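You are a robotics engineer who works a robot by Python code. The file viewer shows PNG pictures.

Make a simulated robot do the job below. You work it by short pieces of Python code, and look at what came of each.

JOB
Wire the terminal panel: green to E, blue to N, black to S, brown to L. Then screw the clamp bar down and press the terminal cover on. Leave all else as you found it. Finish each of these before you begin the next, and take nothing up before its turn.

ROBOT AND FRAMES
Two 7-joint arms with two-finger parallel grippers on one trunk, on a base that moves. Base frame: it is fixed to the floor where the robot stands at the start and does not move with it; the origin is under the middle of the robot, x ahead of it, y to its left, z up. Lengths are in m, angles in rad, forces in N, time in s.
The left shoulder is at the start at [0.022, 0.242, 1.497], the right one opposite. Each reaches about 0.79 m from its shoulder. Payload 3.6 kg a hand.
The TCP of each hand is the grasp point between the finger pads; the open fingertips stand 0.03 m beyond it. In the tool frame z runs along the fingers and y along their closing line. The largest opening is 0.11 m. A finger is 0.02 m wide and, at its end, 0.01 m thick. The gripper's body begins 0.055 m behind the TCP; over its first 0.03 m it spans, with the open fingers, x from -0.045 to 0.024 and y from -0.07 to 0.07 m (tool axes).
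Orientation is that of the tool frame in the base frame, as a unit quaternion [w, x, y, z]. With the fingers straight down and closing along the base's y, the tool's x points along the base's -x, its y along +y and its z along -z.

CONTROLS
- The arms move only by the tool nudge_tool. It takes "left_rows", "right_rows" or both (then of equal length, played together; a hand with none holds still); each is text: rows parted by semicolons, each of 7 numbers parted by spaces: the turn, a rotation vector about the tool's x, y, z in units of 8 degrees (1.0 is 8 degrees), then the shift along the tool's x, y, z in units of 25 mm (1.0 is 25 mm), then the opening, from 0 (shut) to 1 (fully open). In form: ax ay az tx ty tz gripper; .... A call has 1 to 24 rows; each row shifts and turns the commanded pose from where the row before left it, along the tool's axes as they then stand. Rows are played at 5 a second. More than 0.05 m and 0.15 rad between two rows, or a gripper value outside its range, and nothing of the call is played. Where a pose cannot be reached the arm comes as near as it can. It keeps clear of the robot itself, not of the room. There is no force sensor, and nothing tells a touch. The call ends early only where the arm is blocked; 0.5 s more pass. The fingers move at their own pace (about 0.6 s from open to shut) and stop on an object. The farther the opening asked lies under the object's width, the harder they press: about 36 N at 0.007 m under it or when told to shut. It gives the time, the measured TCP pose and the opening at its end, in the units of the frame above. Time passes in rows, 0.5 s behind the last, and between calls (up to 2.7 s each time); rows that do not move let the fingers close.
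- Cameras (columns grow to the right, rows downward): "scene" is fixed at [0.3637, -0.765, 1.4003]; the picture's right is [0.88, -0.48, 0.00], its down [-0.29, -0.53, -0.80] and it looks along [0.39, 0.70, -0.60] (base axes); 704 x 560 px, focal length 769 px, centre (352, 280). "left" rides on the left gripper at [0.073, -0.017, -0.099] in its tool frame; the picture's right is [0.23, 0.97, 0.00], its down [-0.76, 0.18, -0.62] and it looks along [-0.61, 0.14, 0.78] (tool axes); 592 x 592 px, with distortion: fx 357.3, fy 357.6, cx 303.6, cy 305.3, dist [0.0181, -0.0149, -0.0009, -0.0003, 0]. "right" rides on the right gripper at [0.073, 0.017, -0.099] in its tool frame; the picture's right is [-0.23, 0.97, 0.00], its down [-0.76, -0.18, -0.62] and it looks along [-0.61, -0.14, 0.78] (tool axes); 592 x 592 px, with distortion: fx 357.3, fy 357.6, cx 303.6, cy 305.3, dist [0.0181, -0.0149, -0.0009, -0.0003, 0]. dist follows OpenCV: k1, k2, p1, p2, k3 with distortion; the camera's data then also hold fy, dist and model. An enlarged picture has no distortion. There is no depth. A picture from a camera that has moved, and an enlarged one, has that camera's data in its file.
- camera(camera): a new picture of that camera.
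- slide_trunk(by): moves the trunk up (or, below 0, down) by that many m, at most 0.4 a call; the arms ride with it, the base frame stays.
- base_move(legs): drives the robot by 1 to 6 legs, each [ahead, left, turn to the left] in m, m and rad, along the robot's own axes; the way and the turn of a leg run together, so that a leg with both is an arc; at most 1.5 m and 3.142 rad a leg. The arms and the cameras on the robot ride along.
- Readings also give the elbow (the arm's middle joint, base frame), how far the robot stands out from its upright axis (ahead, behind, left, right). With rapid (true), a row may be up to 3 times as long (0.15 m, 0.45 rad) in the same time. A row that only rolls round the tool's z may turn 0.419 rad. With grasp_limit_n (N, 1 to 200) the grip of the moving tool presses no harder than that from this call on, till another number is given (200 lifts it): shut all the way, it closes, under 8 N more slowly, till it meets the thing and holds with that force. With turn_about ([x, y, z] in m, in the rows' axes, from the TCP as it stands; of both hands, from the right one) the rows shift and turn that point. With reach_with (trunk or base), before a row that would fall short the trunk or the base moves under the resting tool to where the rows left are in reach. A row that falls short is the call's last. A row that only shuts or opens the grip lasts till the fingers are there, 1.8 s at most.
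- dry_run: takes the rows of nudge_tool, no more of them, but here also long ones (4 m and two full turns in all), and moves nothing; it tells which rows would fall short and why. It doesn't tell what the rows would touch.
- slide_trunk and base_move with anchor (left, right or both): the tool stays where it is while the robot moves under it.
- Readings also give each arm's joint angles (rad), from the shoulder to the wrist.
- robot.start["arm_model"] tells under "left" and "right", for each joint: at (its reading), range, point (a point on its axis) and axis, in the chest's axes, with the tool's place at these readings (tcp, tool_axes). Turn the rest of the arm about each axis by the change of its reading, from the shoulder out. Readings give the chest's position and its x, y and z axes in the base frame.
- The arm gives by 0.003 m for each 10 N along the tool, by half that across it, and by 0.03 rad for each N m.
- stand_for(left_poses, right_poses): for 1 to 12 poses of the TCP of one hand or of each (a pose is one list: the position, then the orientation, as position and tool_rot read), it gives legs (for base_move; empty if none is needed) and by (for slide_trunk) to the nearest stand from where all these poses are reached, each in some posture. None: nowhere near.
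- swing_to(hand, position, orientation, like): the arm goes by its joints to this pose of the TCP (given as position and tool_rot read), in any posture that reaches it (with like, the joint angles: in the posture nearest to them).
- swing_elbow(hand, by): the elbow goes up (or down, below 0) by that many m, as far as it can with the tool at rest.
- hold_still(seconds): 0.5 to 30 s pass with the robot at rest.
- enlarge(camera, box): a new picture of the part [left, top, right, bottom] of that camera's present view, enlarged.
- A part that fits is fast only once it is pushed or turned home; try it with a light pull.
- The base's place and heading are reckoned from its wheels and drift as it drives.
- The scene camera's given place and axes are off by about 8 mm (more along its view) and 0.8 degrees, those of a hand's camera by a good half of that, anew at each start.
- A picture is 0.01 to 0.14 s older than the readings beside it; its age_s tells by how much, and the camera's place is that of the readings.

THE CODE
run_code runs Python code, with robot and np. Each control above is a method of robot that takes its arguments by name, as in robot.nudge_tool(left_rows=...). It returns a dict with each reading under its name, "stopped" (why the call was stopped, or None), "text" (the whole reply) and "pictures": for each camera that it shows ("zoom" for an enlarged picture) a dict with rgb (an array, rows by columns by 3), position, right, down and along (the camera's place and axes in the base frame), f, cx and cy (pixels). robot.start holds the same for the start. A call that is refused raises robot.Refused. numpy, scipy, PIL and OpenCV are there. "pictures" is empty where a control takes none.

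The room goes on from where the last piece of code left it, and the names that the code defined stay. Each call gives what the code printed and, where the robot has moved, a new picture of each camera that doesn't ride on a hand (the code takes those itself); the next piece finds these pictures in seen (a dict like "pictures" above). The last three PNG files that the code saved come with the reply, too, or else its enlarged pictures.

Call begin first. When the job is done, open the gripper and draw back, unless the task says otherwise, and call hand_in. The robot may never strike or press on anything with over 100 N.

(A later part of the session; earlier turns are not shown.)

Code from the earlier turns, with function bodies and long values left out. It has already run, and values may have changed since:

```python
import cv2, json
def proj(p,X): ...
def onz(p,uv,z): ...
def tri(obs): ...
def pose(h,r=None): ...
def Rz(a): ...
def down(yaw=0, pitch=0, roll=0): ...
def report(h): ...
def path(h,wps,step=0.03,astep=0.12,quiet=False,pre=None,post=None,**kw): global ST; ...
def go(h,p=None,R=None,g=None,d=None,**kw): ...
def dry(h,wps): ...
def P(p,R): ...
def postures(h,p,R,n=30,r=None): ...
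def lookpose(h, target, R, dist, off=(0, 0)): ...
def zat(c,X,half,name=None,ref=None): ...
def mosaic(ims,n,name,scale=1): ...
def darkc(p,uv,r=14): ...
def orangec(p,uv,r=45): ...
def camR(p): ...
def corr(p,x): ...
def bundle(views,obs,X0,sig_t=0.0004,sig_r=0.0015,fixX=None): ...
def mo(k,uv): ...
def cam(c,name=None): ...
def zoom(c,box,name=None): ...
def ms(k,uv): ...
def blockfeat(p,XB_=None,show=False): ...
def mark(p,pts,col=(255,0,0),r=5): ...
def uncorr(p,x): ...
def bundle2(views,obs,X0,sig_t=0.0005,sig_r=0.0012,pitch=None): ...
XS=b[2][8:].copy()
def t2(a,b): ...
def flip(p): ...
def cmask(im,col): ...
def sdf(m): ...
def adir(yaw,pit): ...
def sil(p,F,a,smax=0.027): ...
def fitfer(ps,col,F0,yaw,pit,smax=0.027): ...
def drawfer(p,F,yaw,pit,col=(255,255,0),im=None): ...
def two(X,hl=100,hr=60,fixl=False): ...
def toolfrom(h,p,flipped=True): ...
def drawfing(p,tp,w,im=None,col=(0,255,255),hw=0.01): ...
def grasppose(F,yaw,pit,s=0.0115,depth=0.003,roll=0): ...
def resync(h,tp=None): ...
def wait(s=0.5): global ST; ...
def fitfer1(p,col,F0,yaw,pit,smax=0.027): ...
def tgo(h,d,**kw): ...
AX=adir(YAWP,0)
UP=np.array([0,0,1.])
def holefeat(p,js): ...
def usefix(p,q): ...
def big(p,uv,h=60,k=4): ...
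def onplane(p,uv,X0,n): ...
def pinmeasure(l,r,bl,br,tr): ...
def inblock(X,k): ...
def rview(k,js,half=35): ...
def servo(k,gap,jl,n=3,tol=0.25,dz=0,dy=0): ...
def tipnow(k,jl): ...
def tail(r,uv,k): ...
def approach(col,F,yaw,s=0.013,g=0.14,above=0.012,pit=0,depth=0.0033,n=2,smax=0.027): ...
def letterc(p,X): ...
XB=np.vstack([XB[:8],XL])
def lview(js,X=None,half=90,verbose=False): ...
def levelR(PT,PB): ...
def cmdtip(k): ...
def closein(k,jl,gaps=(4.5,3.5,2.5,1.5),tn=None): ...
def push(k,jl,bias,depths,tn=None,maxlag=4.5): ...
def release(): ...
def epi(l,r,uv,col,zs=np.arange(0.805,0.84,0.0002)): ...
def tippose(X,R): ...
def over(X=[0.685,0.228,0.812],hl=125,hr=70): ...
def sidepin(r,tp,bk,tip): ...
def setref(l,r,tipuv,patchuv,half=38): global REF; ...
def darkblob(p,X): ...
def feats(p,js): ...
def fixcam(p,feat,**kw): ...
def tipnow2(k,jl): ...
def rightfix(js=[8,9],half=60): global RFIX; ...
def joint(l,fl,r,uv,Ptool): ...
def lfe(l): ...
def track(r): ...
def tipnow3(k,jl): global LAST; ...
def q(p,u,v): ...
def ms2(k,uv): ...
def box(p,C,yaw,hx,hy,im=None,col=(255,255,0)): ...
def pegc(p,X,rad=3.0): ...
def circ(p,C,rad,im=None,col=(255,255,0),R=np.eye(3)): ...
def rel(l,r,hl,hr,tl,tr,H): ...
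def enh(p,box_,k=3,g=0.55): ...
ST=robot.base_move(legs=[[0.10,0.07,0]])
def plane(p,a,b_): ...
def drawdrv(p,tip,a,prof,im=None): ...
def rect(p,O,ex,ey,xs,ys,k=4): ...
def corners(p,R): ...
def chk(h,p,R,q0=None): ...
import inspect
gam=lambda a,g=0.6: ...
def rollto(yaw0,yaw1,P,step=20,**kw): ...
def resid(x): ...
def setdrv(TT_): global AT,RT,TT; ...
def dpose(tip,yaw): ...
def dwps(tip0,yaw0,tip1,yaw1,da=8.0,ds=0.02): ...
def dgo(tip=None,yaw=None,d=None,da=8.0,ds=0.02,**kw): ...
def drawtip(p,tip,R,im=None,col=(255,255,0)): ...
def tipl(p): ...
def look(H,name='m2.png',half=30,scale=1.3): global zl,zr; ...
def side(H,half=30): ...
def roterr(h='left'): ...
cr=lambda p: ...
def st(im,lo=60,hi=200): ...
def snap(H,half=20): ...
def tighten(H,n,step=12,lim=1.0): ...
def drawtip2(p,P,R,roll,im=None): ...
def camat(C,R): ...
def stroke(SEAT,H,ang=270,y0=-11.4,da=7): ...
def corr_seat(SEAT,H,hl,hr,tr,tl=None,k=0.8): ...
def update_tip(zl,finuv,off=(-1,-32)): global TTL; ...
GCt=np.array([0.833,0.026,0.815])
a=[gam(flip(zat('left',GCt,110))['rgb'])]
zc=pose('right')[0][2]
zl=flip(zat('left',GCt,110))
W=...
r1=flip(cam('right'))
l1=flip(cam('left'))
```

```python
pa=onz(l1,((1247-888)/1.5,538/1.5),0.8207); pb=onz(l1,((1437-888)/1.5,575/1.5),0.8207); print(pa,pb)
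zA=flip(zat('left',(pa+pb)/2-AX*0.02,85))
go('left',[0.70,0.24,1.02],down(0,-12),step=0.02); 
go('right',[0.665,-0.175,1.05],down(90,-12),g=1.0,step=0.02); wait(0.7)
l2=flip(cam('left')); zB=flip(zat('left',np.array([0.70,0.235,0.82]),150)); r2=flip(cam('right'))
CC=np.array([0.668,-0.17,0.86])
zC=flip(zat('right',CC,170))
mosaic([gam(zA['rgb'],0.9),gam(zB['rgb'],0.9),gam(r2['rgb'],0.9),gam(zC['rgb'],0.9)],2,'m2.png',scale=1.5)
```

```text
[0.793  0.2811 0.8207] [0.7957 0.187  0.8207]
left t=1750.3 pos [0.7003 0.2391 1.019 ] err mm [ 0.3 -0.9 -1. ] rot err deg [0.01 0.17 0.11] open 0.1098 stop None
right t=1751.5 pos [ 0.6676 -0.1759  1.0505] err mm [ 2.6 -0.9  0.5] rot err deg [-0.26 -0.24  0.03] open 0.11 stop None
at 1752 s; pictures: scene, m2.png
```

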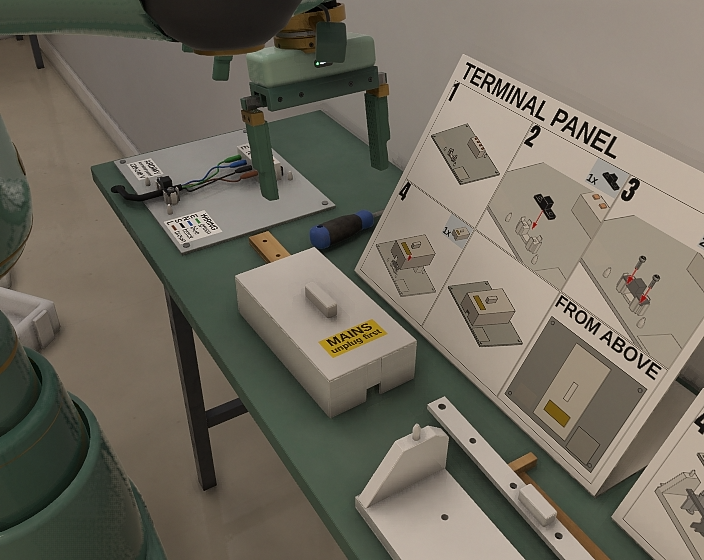

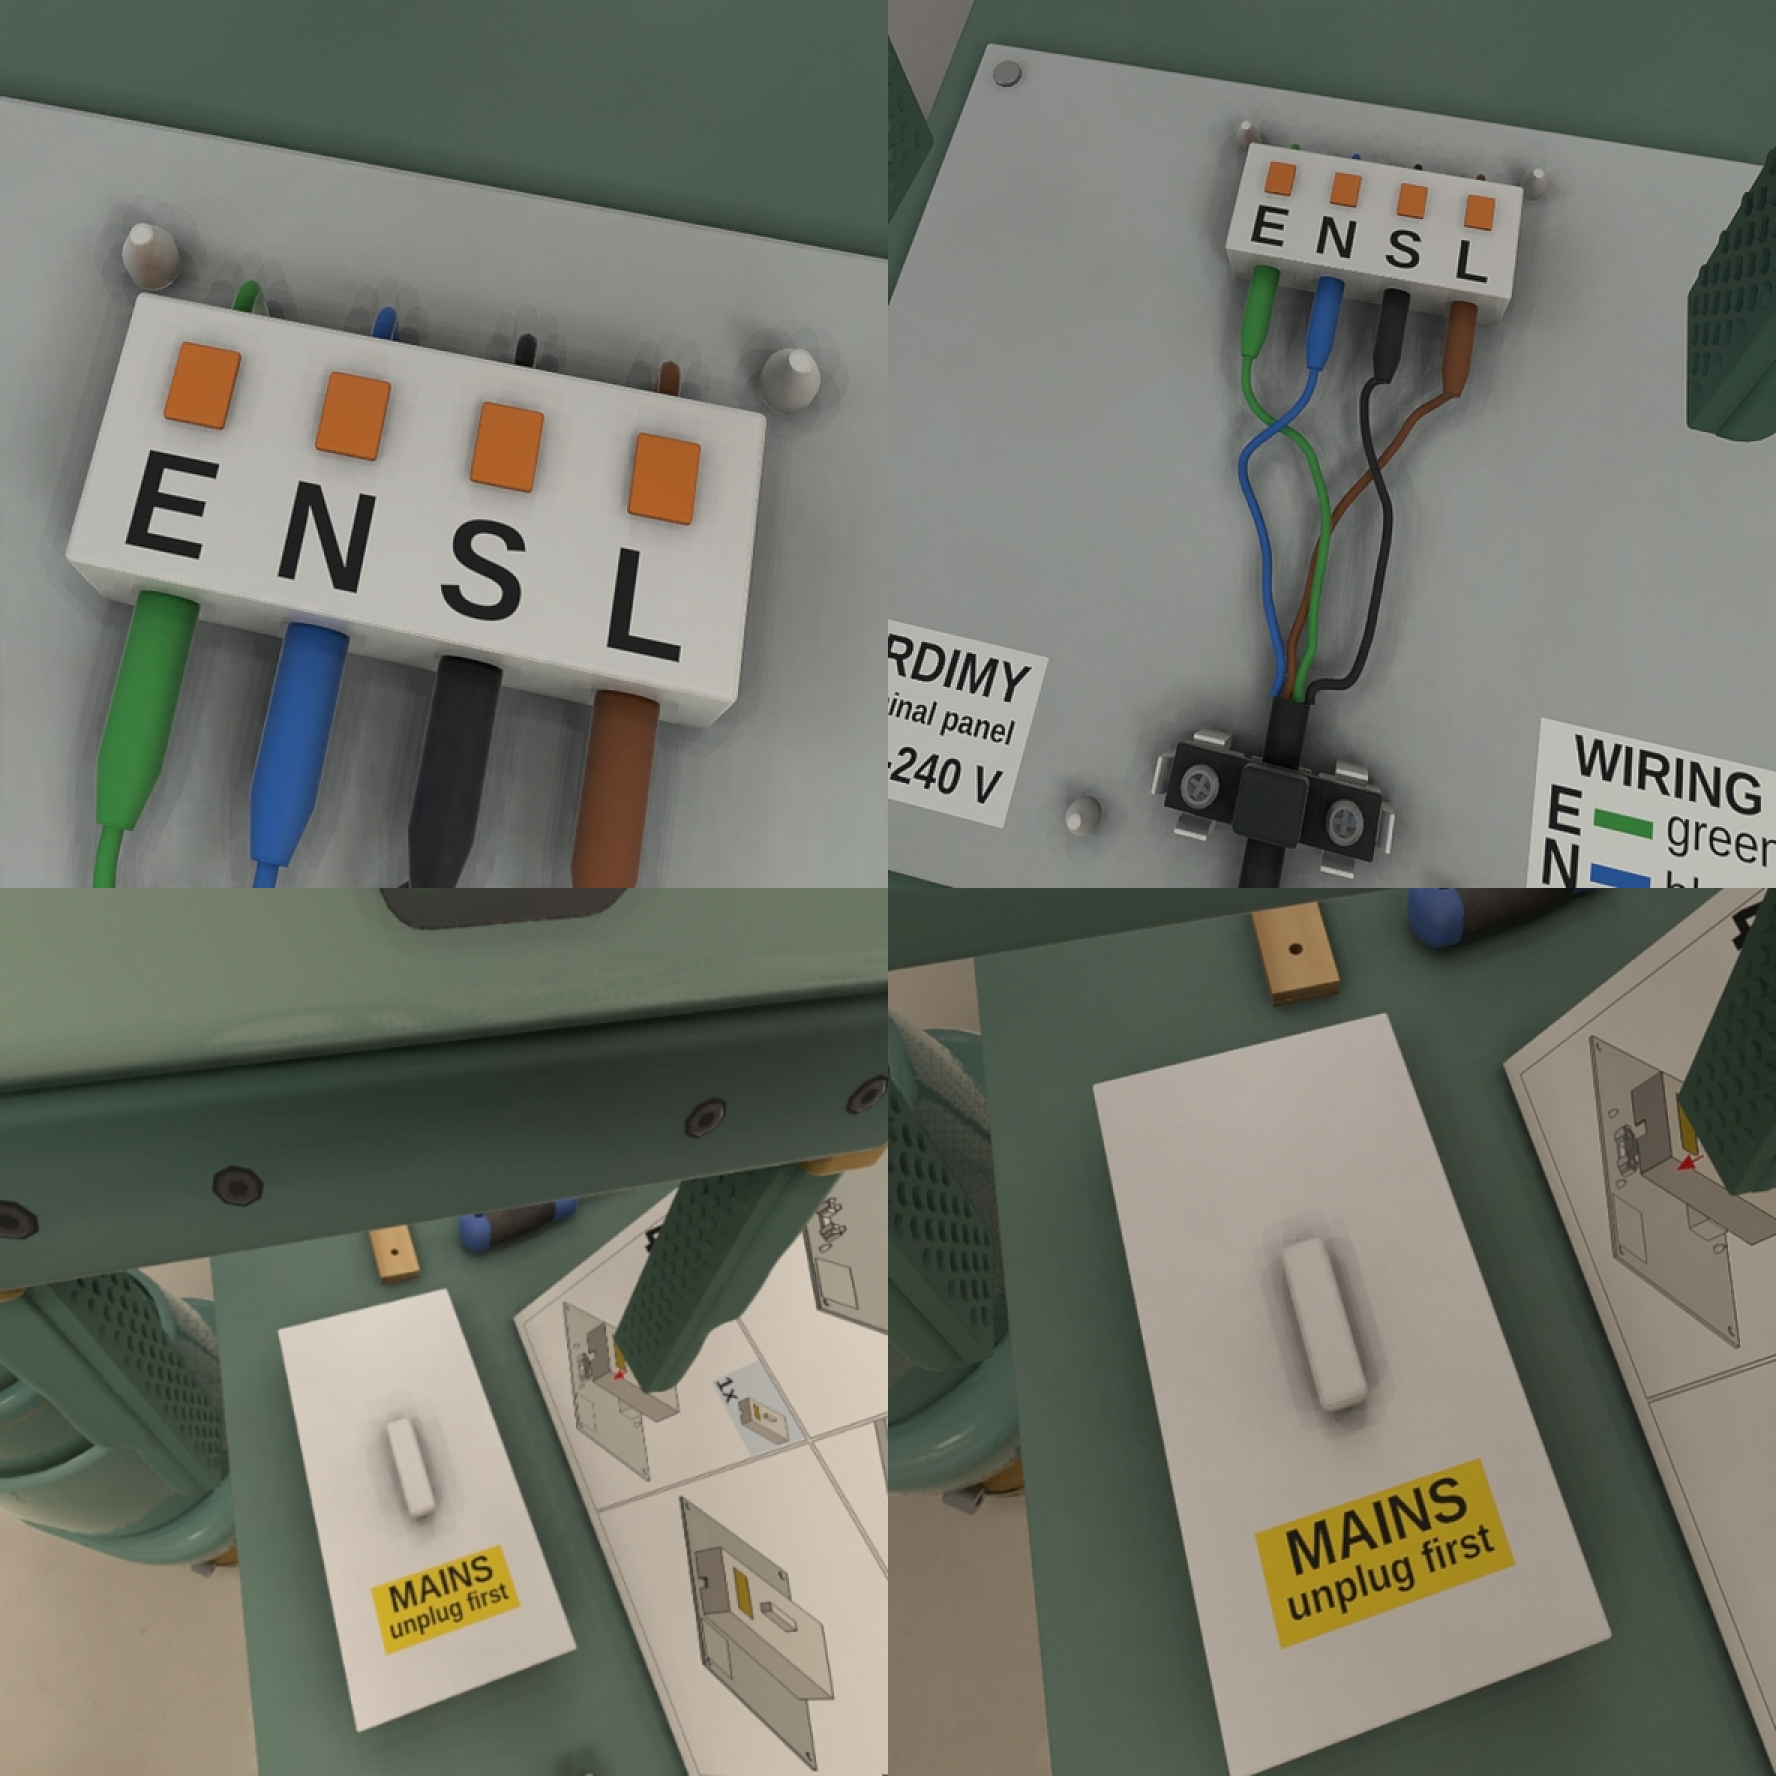

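```python
m=lambda u,v: np.array([u%888,v%888])/1.5
fA=fixcam(zA,{7:m(202,385),6:m(352,416),5:m(507,446),4:m(664,478)})
fB=fixcam(zB,{7:m(1280,178),6:m(1346,189),5:m(1412,200),4:m(1480,212)})
for ua,ub in [((141,235),(1246,125)),((800,361),(1540,173))]:
    print(onz(fA,m(*ua),0.8207),onz(fB,m(*ub),0.8207))
print('front-left',onz(fB,m(1075,824),0.8207),XS[3])
Rv=down(50,20); pv=lookpose('right',CC,Rv,0.30,(0,-0.3)); print(pv); dry('right',[(pv,Rv)])
go('right',pv,Rv,step=0.02,astep=0.1); wait(0.7)
r3=flip(cam('right')); zD=flip(zat('right',CC-UP*0.015,160)); zE=flip(zat('right',CC+UP*0.01,50))
mosaic([gam(zD['rgb'],0.9),gam(zE['rgb'],0.9)],2,'m2.png',scale=1.5)
```

```text
[0.7931 0.2833 0.8207] [0.793  0.2835 0.8207]
[0.796  0.1889 0.8207] [0.7959 0.1883 0.8207]
front-left [0.5984 0.2775 0.8207] [0.5983 0.2783 0.8206]
[ 0.6004 -0.2385  1.0156]
every row is in reach
right t=1754.5 pos [ 0.6033 -0.2398  1.0157] err mm [ 2.9 -1.3  0.1] rot err deg [0.16 0.11 0.04] open 0.11 stop None
at 1755 s; pictures: scene, m2.png
```

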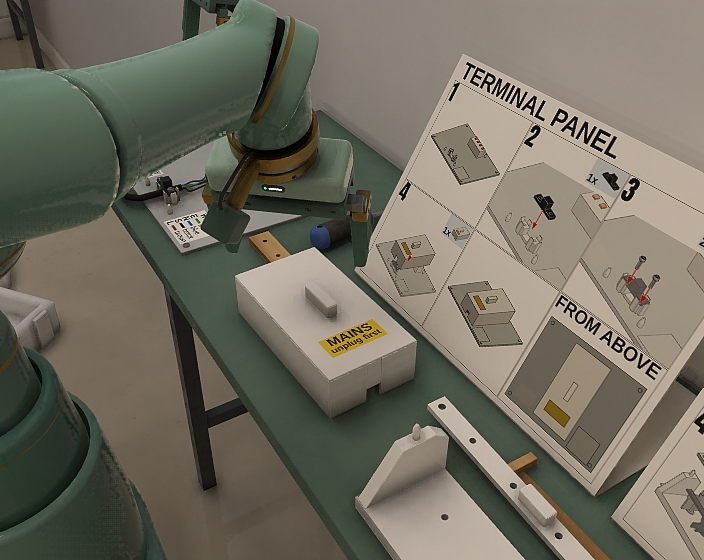

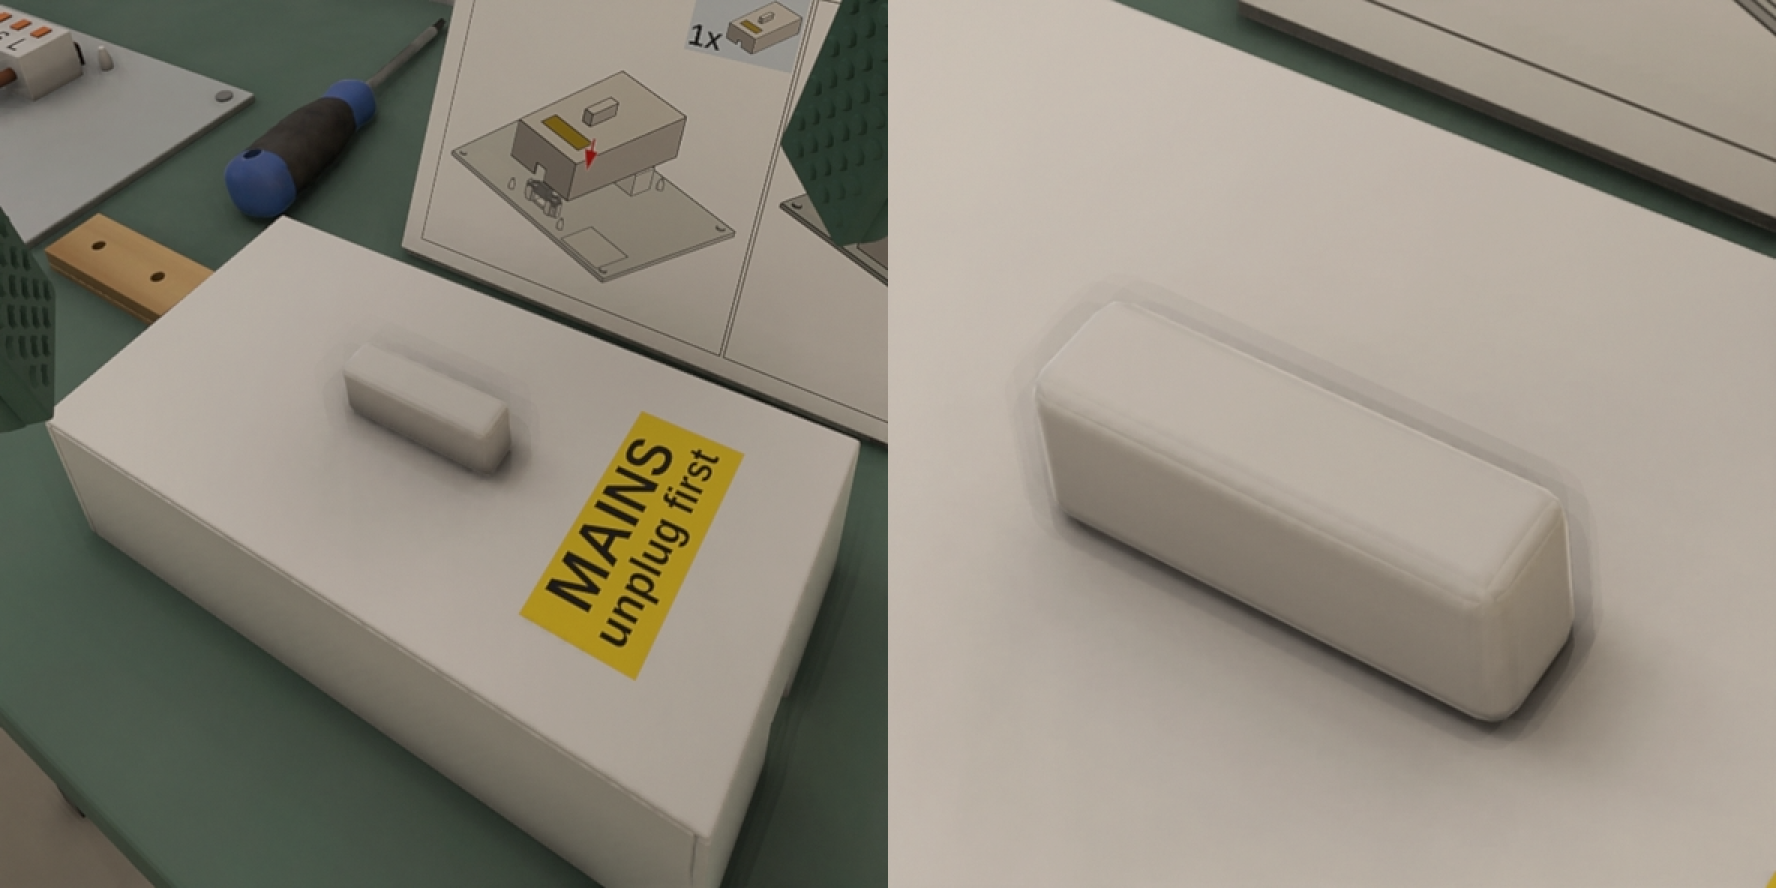

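```python
PEG=np.array([[0.601,0.1842,0.8207],[0.5983,0.2783,0.8207],[0.7931,0.2834,0.8207],[0.7960,0.1886,0.8207]]); PC=PEG.mean(0); print(PC)
cs=[[(r2,m(279,1330)),(zC,m(1094,1086)),(zD,m(48,423))],[(r2,m(446,1290)),(zC,m(1386,1014)),(zD,m(285,216))],[(r2,m(576,1648)),(zC,m(1611,1636)),(zD,m(859,441))],[(r2,m(358,1731)),(zD,m(709,839))]]
CT=[]
for c in cs:
    X,e=tri(c); CT.append(X); print(X.round(4),(e*1000).round(1))
CT=np.array(CT); print('centre',CT.mean(0),'sides',[round(np.linalg.norm(CT[i]-CT[(i+1)%4]),4) for i in range(4)])
v=(CT[0]+CT[1]-CT[2]-CT[3]); print('yaw',np.degrees(np.arctan2(v[1],v[0])))
print('bottom',onz(zD,m(95,533),0.8005))
zt=CT[:,2].mean()
for uv in [(1062,518),(1495,728),(1578,632)]: print(onz(zE,m(*uv),zt))
for zz in (0.014,0.016,0.018): print(zz,[onz(zE,m(*uv),zt+zz).round(4) for uv in [(1034,392),(1490,600),(1566,500),(1115,296)]])
```

```text
[0.6971 0.2336 0.8207]
[ 0.6041 -0.0645  0.848 ] [0.1 0.3 0.3]
[ 0.7137 -0.0594  0.8524] [0.5 0.4 0.1]
[ 0.7285 -0.2687  0.8521] [0.2 0.2 0. ]
[ 0.6187 -0.2764  0.8505] [0.1 0.1]
centre [ 0.6662 -0.1672  0.8508] sides [np.float64(0.1099), np.float64(0.2098), np.float64(0.1101), np.float64(0.2124)]
yaw 93.99573163245319
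bottom [ 0.602  -0.0709  0.8005]
[ 0.6591 -0.1424  0.8508]
[ 0.663  -0.1897  0.8508]
[ 0.6753 -0.1899  0.8508]
0.014 [array([ 0.6607, -0.1399,  0.8648]), array([ 0.665 , -0.1888,  0.8648]), array([ 0.6774, -0.188 ,  0.8648]), array([ 0.6739, -0.1382,  0.8648])]
0.016 [array([ 0.6594, -0.1415,  0.8668]), array([ 0.6637, -0.1898,  0.8668]), array([ 0.676 , -0.1891,  0.8668]), array([ 0.6726, -0.1398,  0.8668])]
0.018 [array([ 0.6582, -0.143 ,  0.8688]), array([ 0.6624, -0.1909,  0.8688]), array([ 0.6746, -0.1902,  0.8688]), array([ 0.6713, -0.1413,  0.8688])]
at 1755 s; pictures: none, as the robot has not moved
```

```python
HC=np.array([0.6668,-0.1662,0.8510]); RC=down(94)
CW=[(HC+[0,0,0.10],RC),(HC+[0,0,0.032],RC),(HC+[0,0,0.115],RC),(np.array([0.655,0.10,0.966]),RC),(np.array([0.66,0.14,0.966]),down(48)),(np.array([0.68,0.19,0.966]),down(1.5)),(np.array([PC[0],PC[1],0.966]),down(1.5)),(np.array([PC[0],PC[1],0.875]),down(1.5))]
go('left',[0.62,0.45,1.05],down(-45,15),step=0.025,astep=0.12)
dry('right',CW)
go('right',HC+[0,0,0.10],RC,g=0.36,step=0.015,astep=0.1)
go('right',HC+[0,0,0.055],step=0.008); wait(0.7)
def hbox(p,c,yaw,L,Wd,z0,z1,im=None,col=(255,0,0)):
    im=p['rgb'].copy() if im is None else im; Rr=Rz(yaw)
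    for z in (z0,z1):
        P=np.array([np.array([c[0],c[1],z])+Rr@np.array([sx*L/2,sy*Wd/2,0]) for sx,sy in ((-1,-1),(1,-1),(1,1),(-1,1))])
        cv2.polylines(im,[np.round(proj(p,P)*8).astype(np.int32)],True,col,1,cv2.LINE_AA,3)
    return im
r=flip(cam('right')); zr=flip(zat('right',HC+UP*0.012,110))
im=hbox(zr,HC,94,0.05,0.014,0.851,0.867); im2=hbox(r,HC,94,0.21,0.11,0.851,0.851)
mosaic([im2,im],2,'m2.png',scale=1.4); print(toolfrom('right',zr)[0])
```

```text
left t=1757.6 pos [0.6214 0.4483 1.0501] err mm [ 1.4 -1.7  0.1] rot err deg [-0.51  0.28 -0.03] open 0.1098 stop None
every row is in reach
right t=1759.8 pos [ 0.6662 -0.1659  0.9515] err mm [-0.6  0.3  0.5] rot err deg [-0.24 -0.09 -0.03] open 0.0398 stop None
right t=1761.3 pos [ 0.6681 -0.1652  0.9074] err mm [1.3 1.  1.4] rot err deg [-0.16 -0.17 -0.11] open 0.0398 stop None
[ 0.6675 -0.1647  0.9072]
at 1762 s; pictures: scene, m2.png
```

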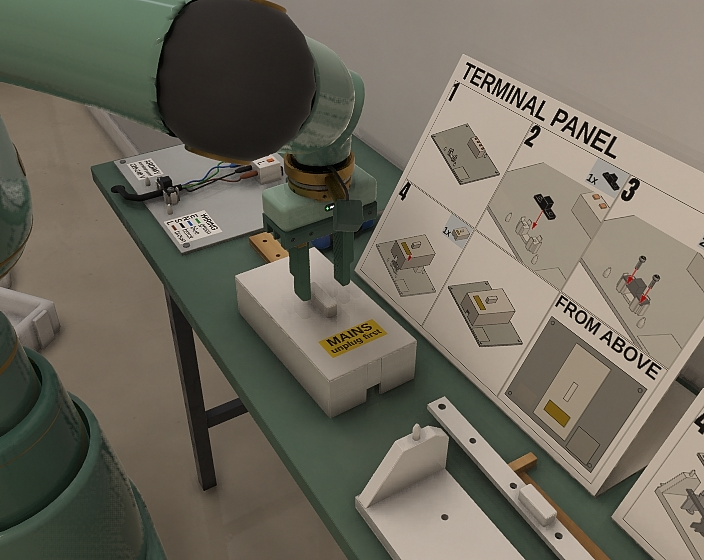

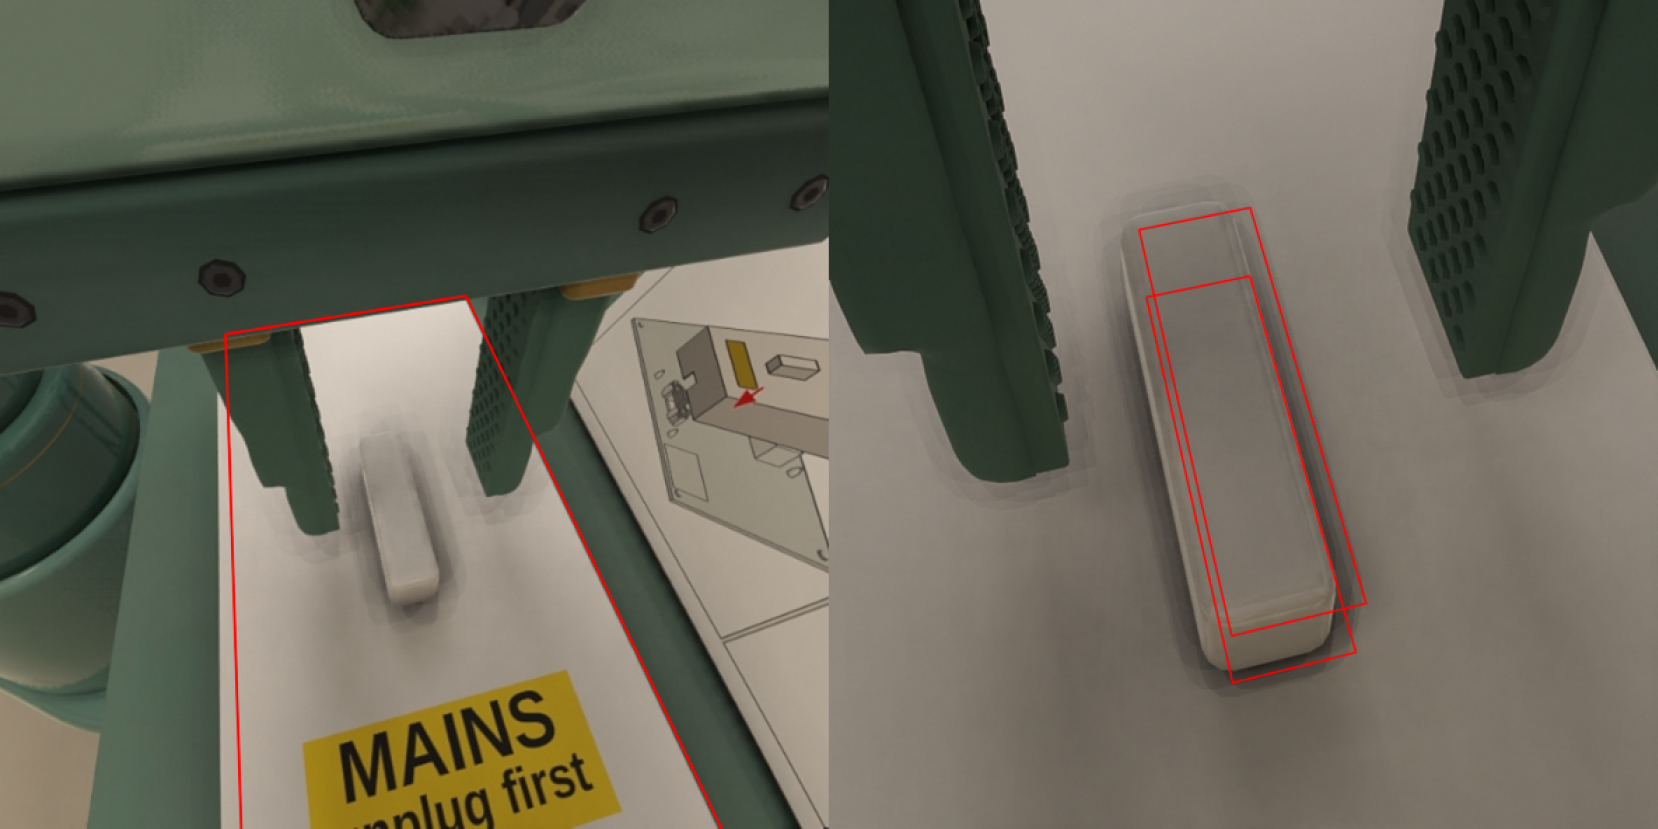

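```python
go('right',d=[-0.0028,0,-0.0125],step=0.004); 
go('right',d=[0,0,-0.0095],step=0.002); wait(0.7)
zr=flip(zat('right',HC+UP*0.012,110)); zs=zat('scene',HC+[-0.012,0,0.015],45)
tp=toolfrom('right',zr); print(tp[0])
im=hbox(zr,[0.6645,-0.1645],94,0.05,0.014,0.851,0.867)
mosaic([gam(im),zs],2,'m2.png',scale=1.4)
```

```text
right t=1763.1 pos [ 0.6651 -0.1669  0.8952] err mm [ 1.1 -0.7  1.7] rot err deg [-0.16 -0.17 -0.11] open 0.0398 stop None
right t=1764.4 pos [ 0.665  -0.1666  0.8861] err mm [ 1.  -0.4  2.1] rot err deg [-0.16 -0.17 -0.11] open 0.04 stop None
[ 0.6654 -0.1675  0.8855]
at 1765 s; pictures: scene, m2.png
```

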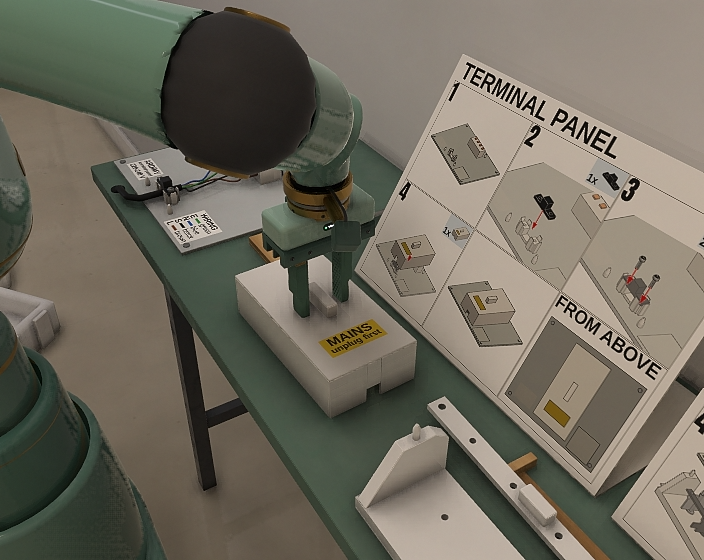

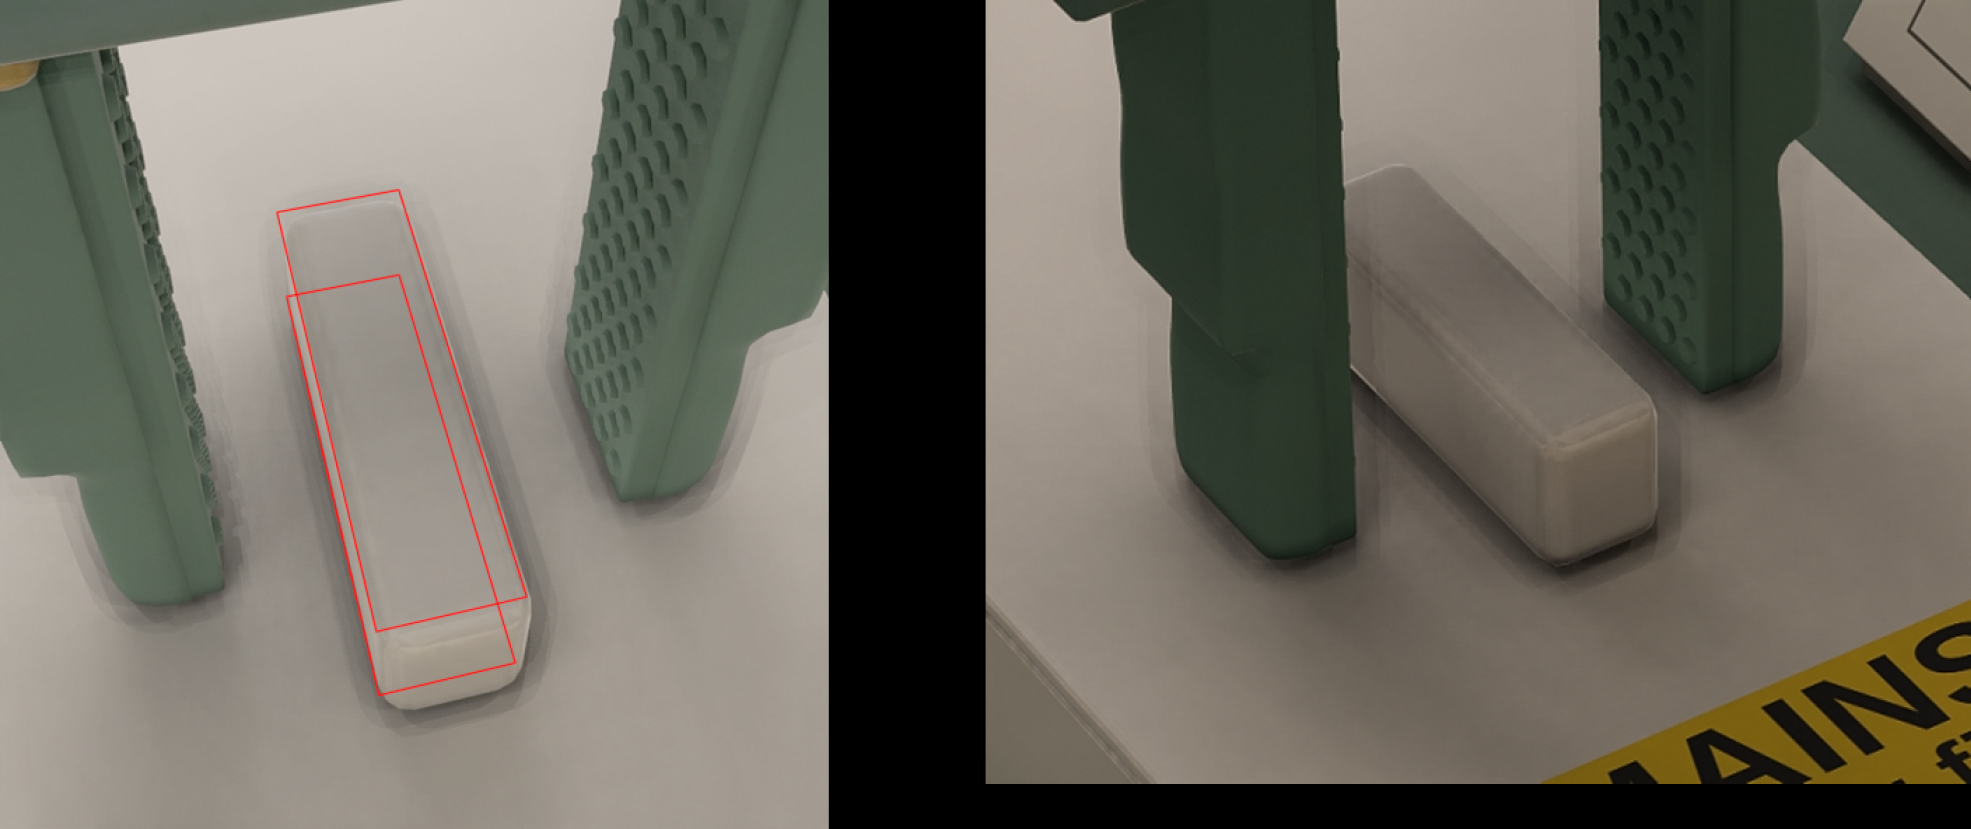

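```python
go('right',d=[0.0002,0.0008,-0.002],step=0.001); wait(0.5)
go('right',g=0,grasp_limit_n=15); wait(1.0)
go('right',g=0,grasp_limit_n=200); wait(0.6); report('right')
rg0=flip(cam('right')); PG0=pose('right')
go('right',d=[0,0,0.02],step=0.003); wait(0.7)
rg1=flip(cam('right')); zs=zat('scene',HC+[-0.012,0,0.0],130)
mosaic([gam(rg0['rgb'],0.8),gam(rg1['rgb'],0.8),zs,rg0['rgb']//2+rg1['rgb']//2],2,'m2.png')
```

```text
right t=1765.9 pos [ 0.6655 -0.1661  0.8861] err mm [ 1.3 -0.7  4.1] rot err deg [-0.24 -0.09 -0.11] open 0.0403 stop None
right t=1768.5 pos [ 0.664  -0.1654  0.8857] err mm [-0.2  0.   3.7] rot err deg [-0.08  0.08 -0.03] open 0.0137 stop None
right t=1770.0 pos [ 0.664  -0.1654  0.8857] err mm [-0.2  0.   3.7] rot err deg [-0.08  0.08 -0.03] open 0.0131 stop None
right t=1770.6 pos [ 0.664  -0.1654  0.8857] err mm [-0.2  0.   3.7] rot err deg [-0.08  0.08 -0.03] open 0.0131 stop None
right t=1772.4 pos [ 0.6662 -0.1667  0.9032] err mm [ 2.  -1.3  1.2] rot err deg [-0.08  0.08 -0.03] open 0.0131 stop None
at 1773 s; pictures: scene, m2.png
```

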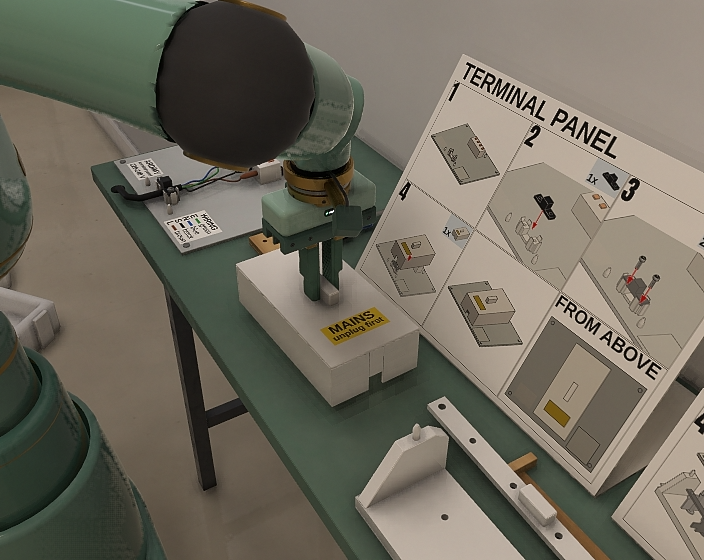

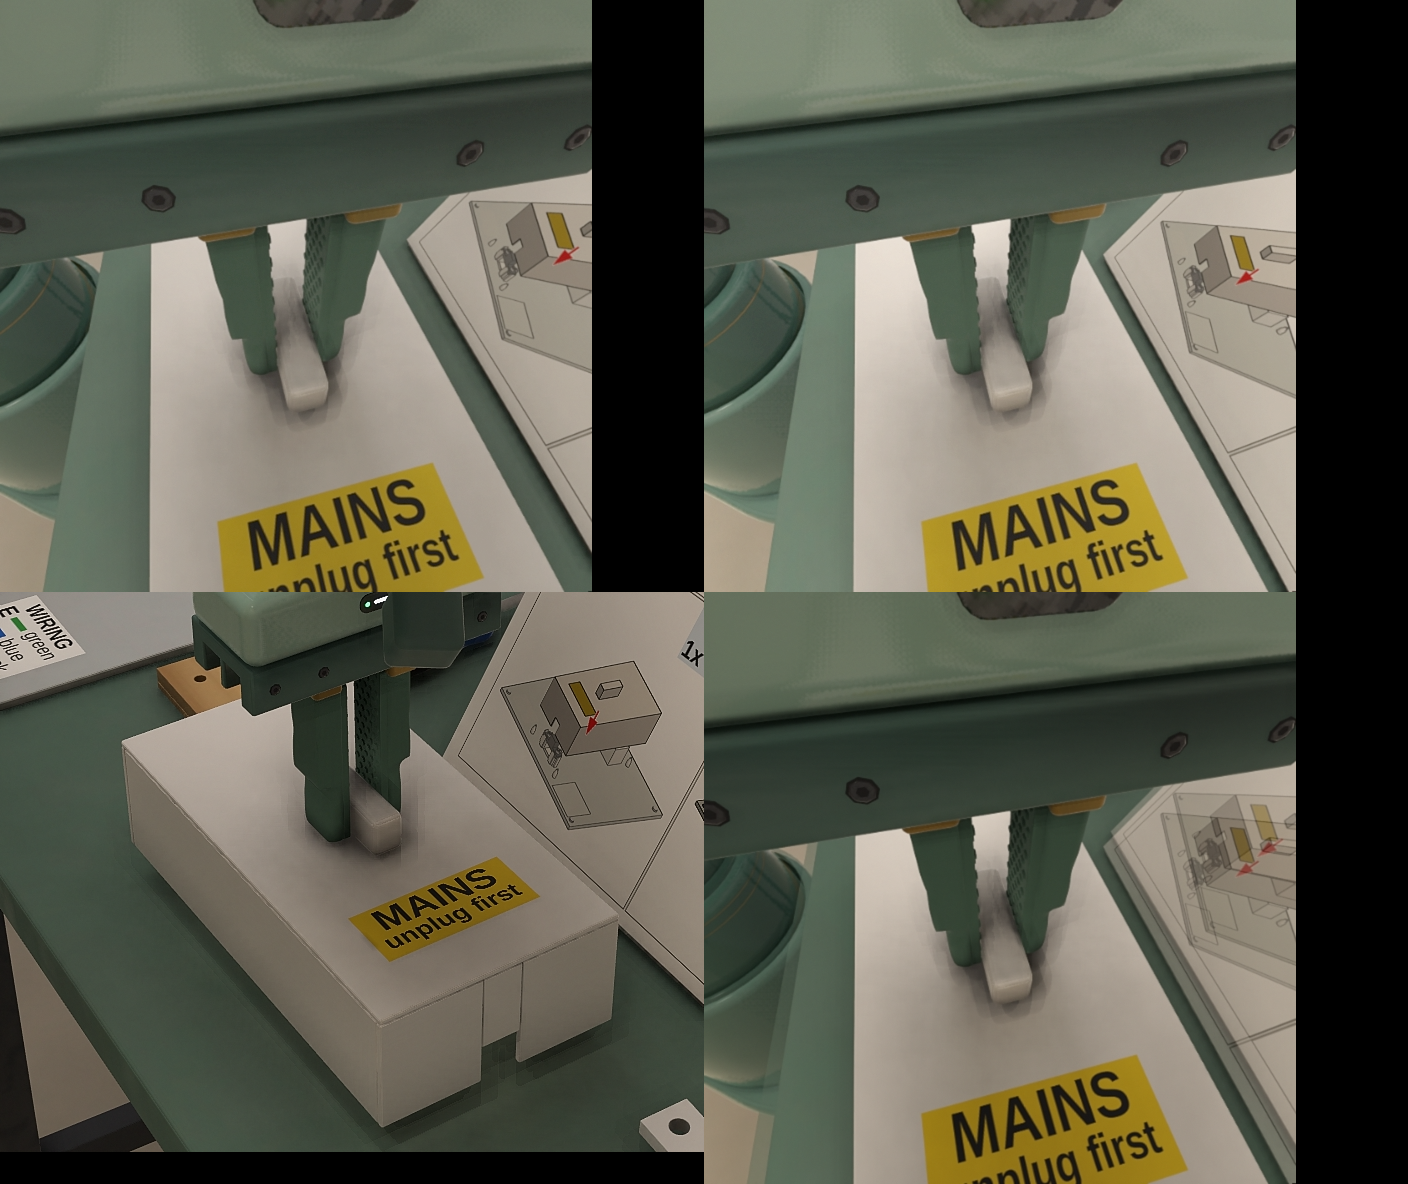

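```python
YC=1.5
ok=path('right',[(np.array([0.660,-0.166,0.975]),RC),(np.array([0.655,0.10,0.975]),RC)],step=0.012)
if ok: ok=path('right',[(np.array([0.66,0.14,0.975]),down(48)),(np.array([0.68,0.19,0.975]),down(YC)),(np.array([PC[0],PC[1],0.965]),down(YC))],step=0.01,astep=0.06)
wait(0.7)
print(ST['right_joint angles'])
r=flip(cam('right')); l=flip(cam('left'))
mosaic([gam(r['rgb'],0.8),gam(l['rgb'],0.8)],2,'m2.png',scale=1.4)
```

```text
right t=1780.1 pos [0.6579 0.1001 0.9756] err mm [2.9 0.1 0.6] rot err deg [-0.08  0.08 -0.03] open 0.0131 stop None
right t=1787.6 pos [0.6991 0.2353 0.9643] err mm [ 2.   1.7 -0.7] rot err deg [ 0.12 -0.11 -0.24] open 0.0131 stop None
[1.745, -0.243, -2.032, 1.204, 2.218, -1.363, 1.737]
at 1788 s; pictures: scene, m2.png
```

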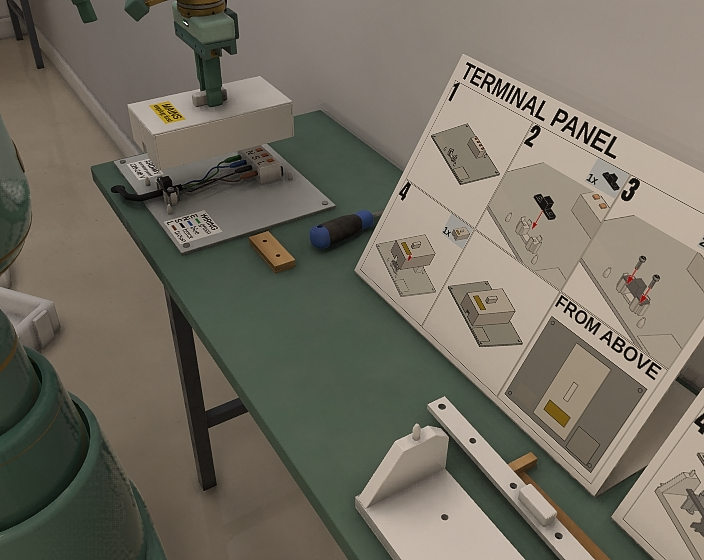

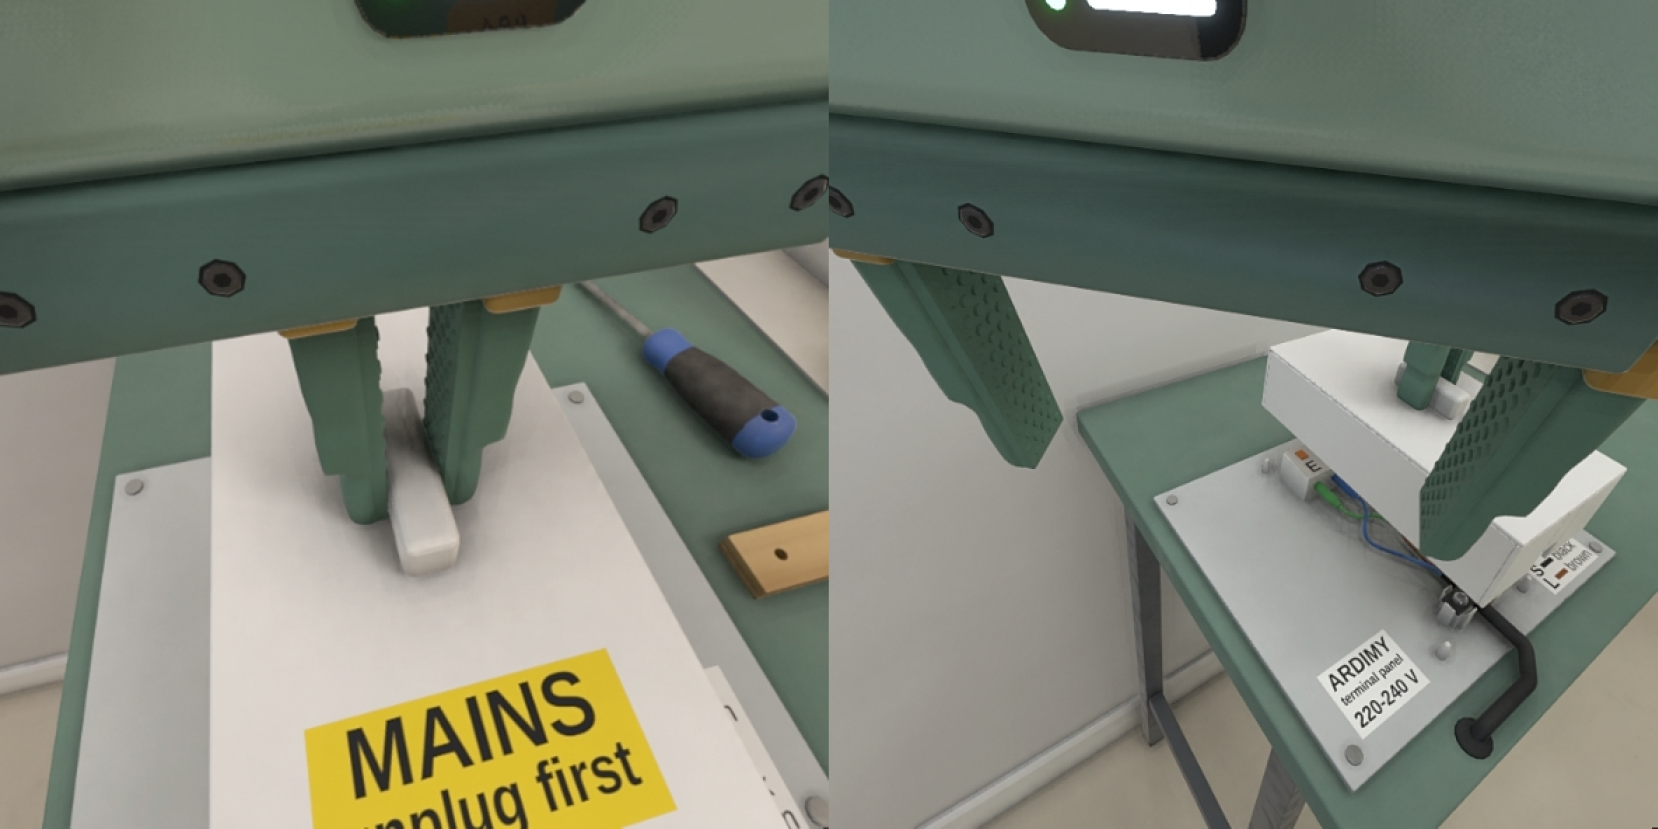

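```python
def camatL(C,R): return np.array(C)-R@np.array([0.073,-0.017,-0.099])
V1=(camatL([0.665,0.575,0.915],down(-97,50)),down(-97,50))
V2=(camatL([0.43,0.42,0.93],down(-47,42)),down(-47,42))
print(V1[0],V2[0])
dry('left',[V2]); dry('left',[V1]); dry('left',[V2,V1])
go('right',[PC[0]-0.001,PC[1]-0.001,0.931],step=0.006)
```

```text
[0.6669 0.4511 0.9073] [0.5246 0.3435 0.9053]
left hand would fall short: row 1 (row 1: joint 4 at its end (1 is at the shoulder); short by 0.113 m and 0.262 rad; another posture of the arm reaches the last pose; with reach_with the robot looks for a place from which the rows are in reach)
every row is in reach
left hand would fall short: row 1 (row 1: joint 4 at its end (1 is at the shoulder); short by 0.113 m and 0.262 rad; another posture of the arm reaches the last pose; with reach_with the robot looks for a place from which the rows are in reach)
right t=1789.8 pos [0.6987 0.2336 0.93  ] err mm [ 2.6  1.  -1. ] rot err deg [ 0.12 -0.11 -0.24] open 0.0131 stop None
at 1790 s; pictures: scene
```

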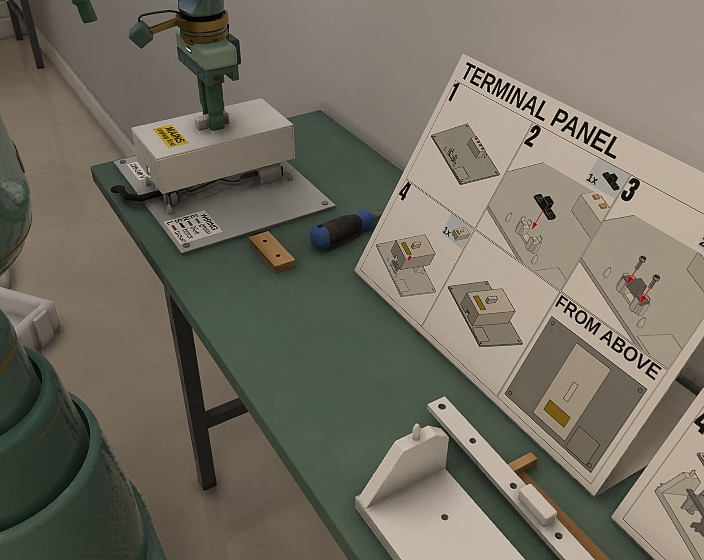

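```python
path('left',[(np.array([0.66,0.48,0.99]),down(-80,35)),V1],step=0.02,astep=0.1); wait(0.7)
la=flip(cam('left'))
za1=flip(zat('left',PEG[1]+[0,0,0.015],55)); za2=flip(zat('left',PEG[2]+[0,0,0.015],55))
mosaic([gam(la['rgb'],0.8),gam(za2['rgb'],0.8),gam(za1['rgb'],0.8)],3,'m2.png')
for C,yw,pt in [([0.44,0.42,0.93],-60,25),([0.45,0.44,0.93],-65,35),([0.47,0.46,0.92],-70,35),([0.45,0.40,0.95],-55,20)]:
    R=down(yw,pt); p=camatL(C,R); print(C,yw,pt,p.round(3)); dry('left',[(p,R)])
```

```text
left t=1792.9 pos [0.6671 0.4494 0.908 ] err mm [ 0.2 -1.7  0.7] rot err deg [-0.4   0.18 -0.14] open 0.1098 stop None
[0.44, 0.42, 0.93] -60 25 [0.509 0.335 0.871]
every row is in reach
[0.45, 0.44, 0.93] -65 35 [0.515 0.342 0.891]
every row is in reach
[0.47, 0.46, 0.92] -70 35 [0.526 0.356 0.881]
every row is in reach
[0.45, 0.4, 0.95] -55 20 [0.523 0.326 0.882]
every row is in reach
at 1794 s; pictures: scene, m2.png
```

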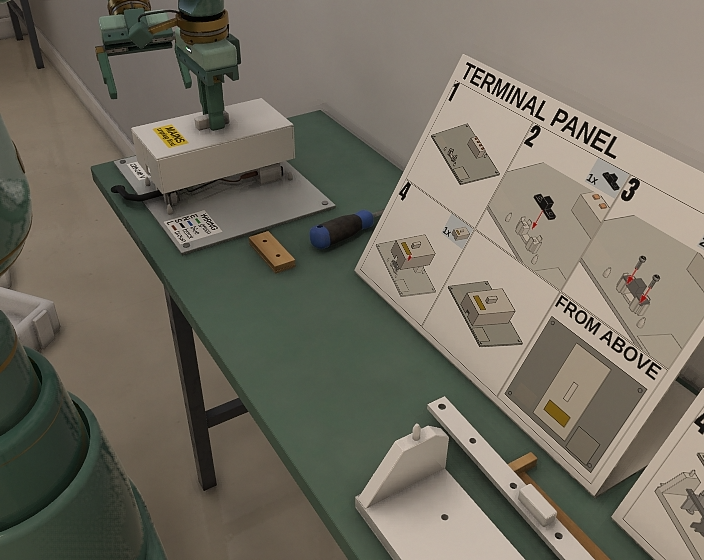

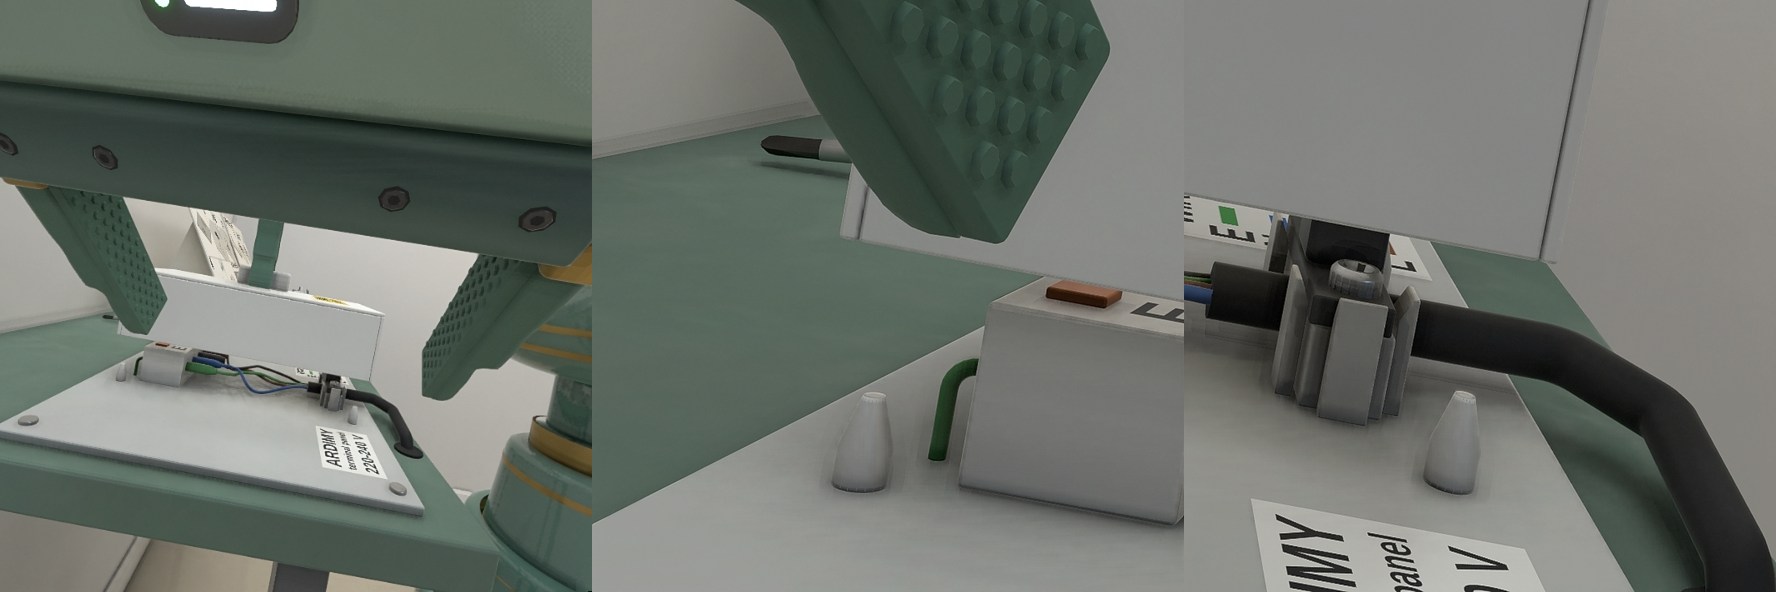

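```python
V2=(camatL([0.44,0.43,0.925],down(-60,35)),down(-60,35))
dry('left',[(np.array([0.56,0.43,0.92]),down(-75,42)),V2])
path('left',[(np.array([0.56,0.43,0.92]),down(-75,42)),V2],step=0.015,astep=0.08); wait(0.7)
lb=flip(cam('left'))
zb1=flip(zat('left',(PEG[1]+PEG[0])/2+[0,0,0.015],85)); zb2=flip(zat('left',PEG[2]+[0,0,0.015],45))
mosaic([gam(lb['rgb'],0.8),gam(zb2['rgb'],0.8),gam(zb1['rgb'],0.8)],3,'m2.png')
```

```text
every row is in reach
left t=1797.1 pos [0.5122 0.3367 0.8845] err mm [-0.8 -0.8 -1.3] rot err deg [-0.25  0.12  0.29] open 0.1098 stop None
at 1798 s; pictures: scene, m2.png
```

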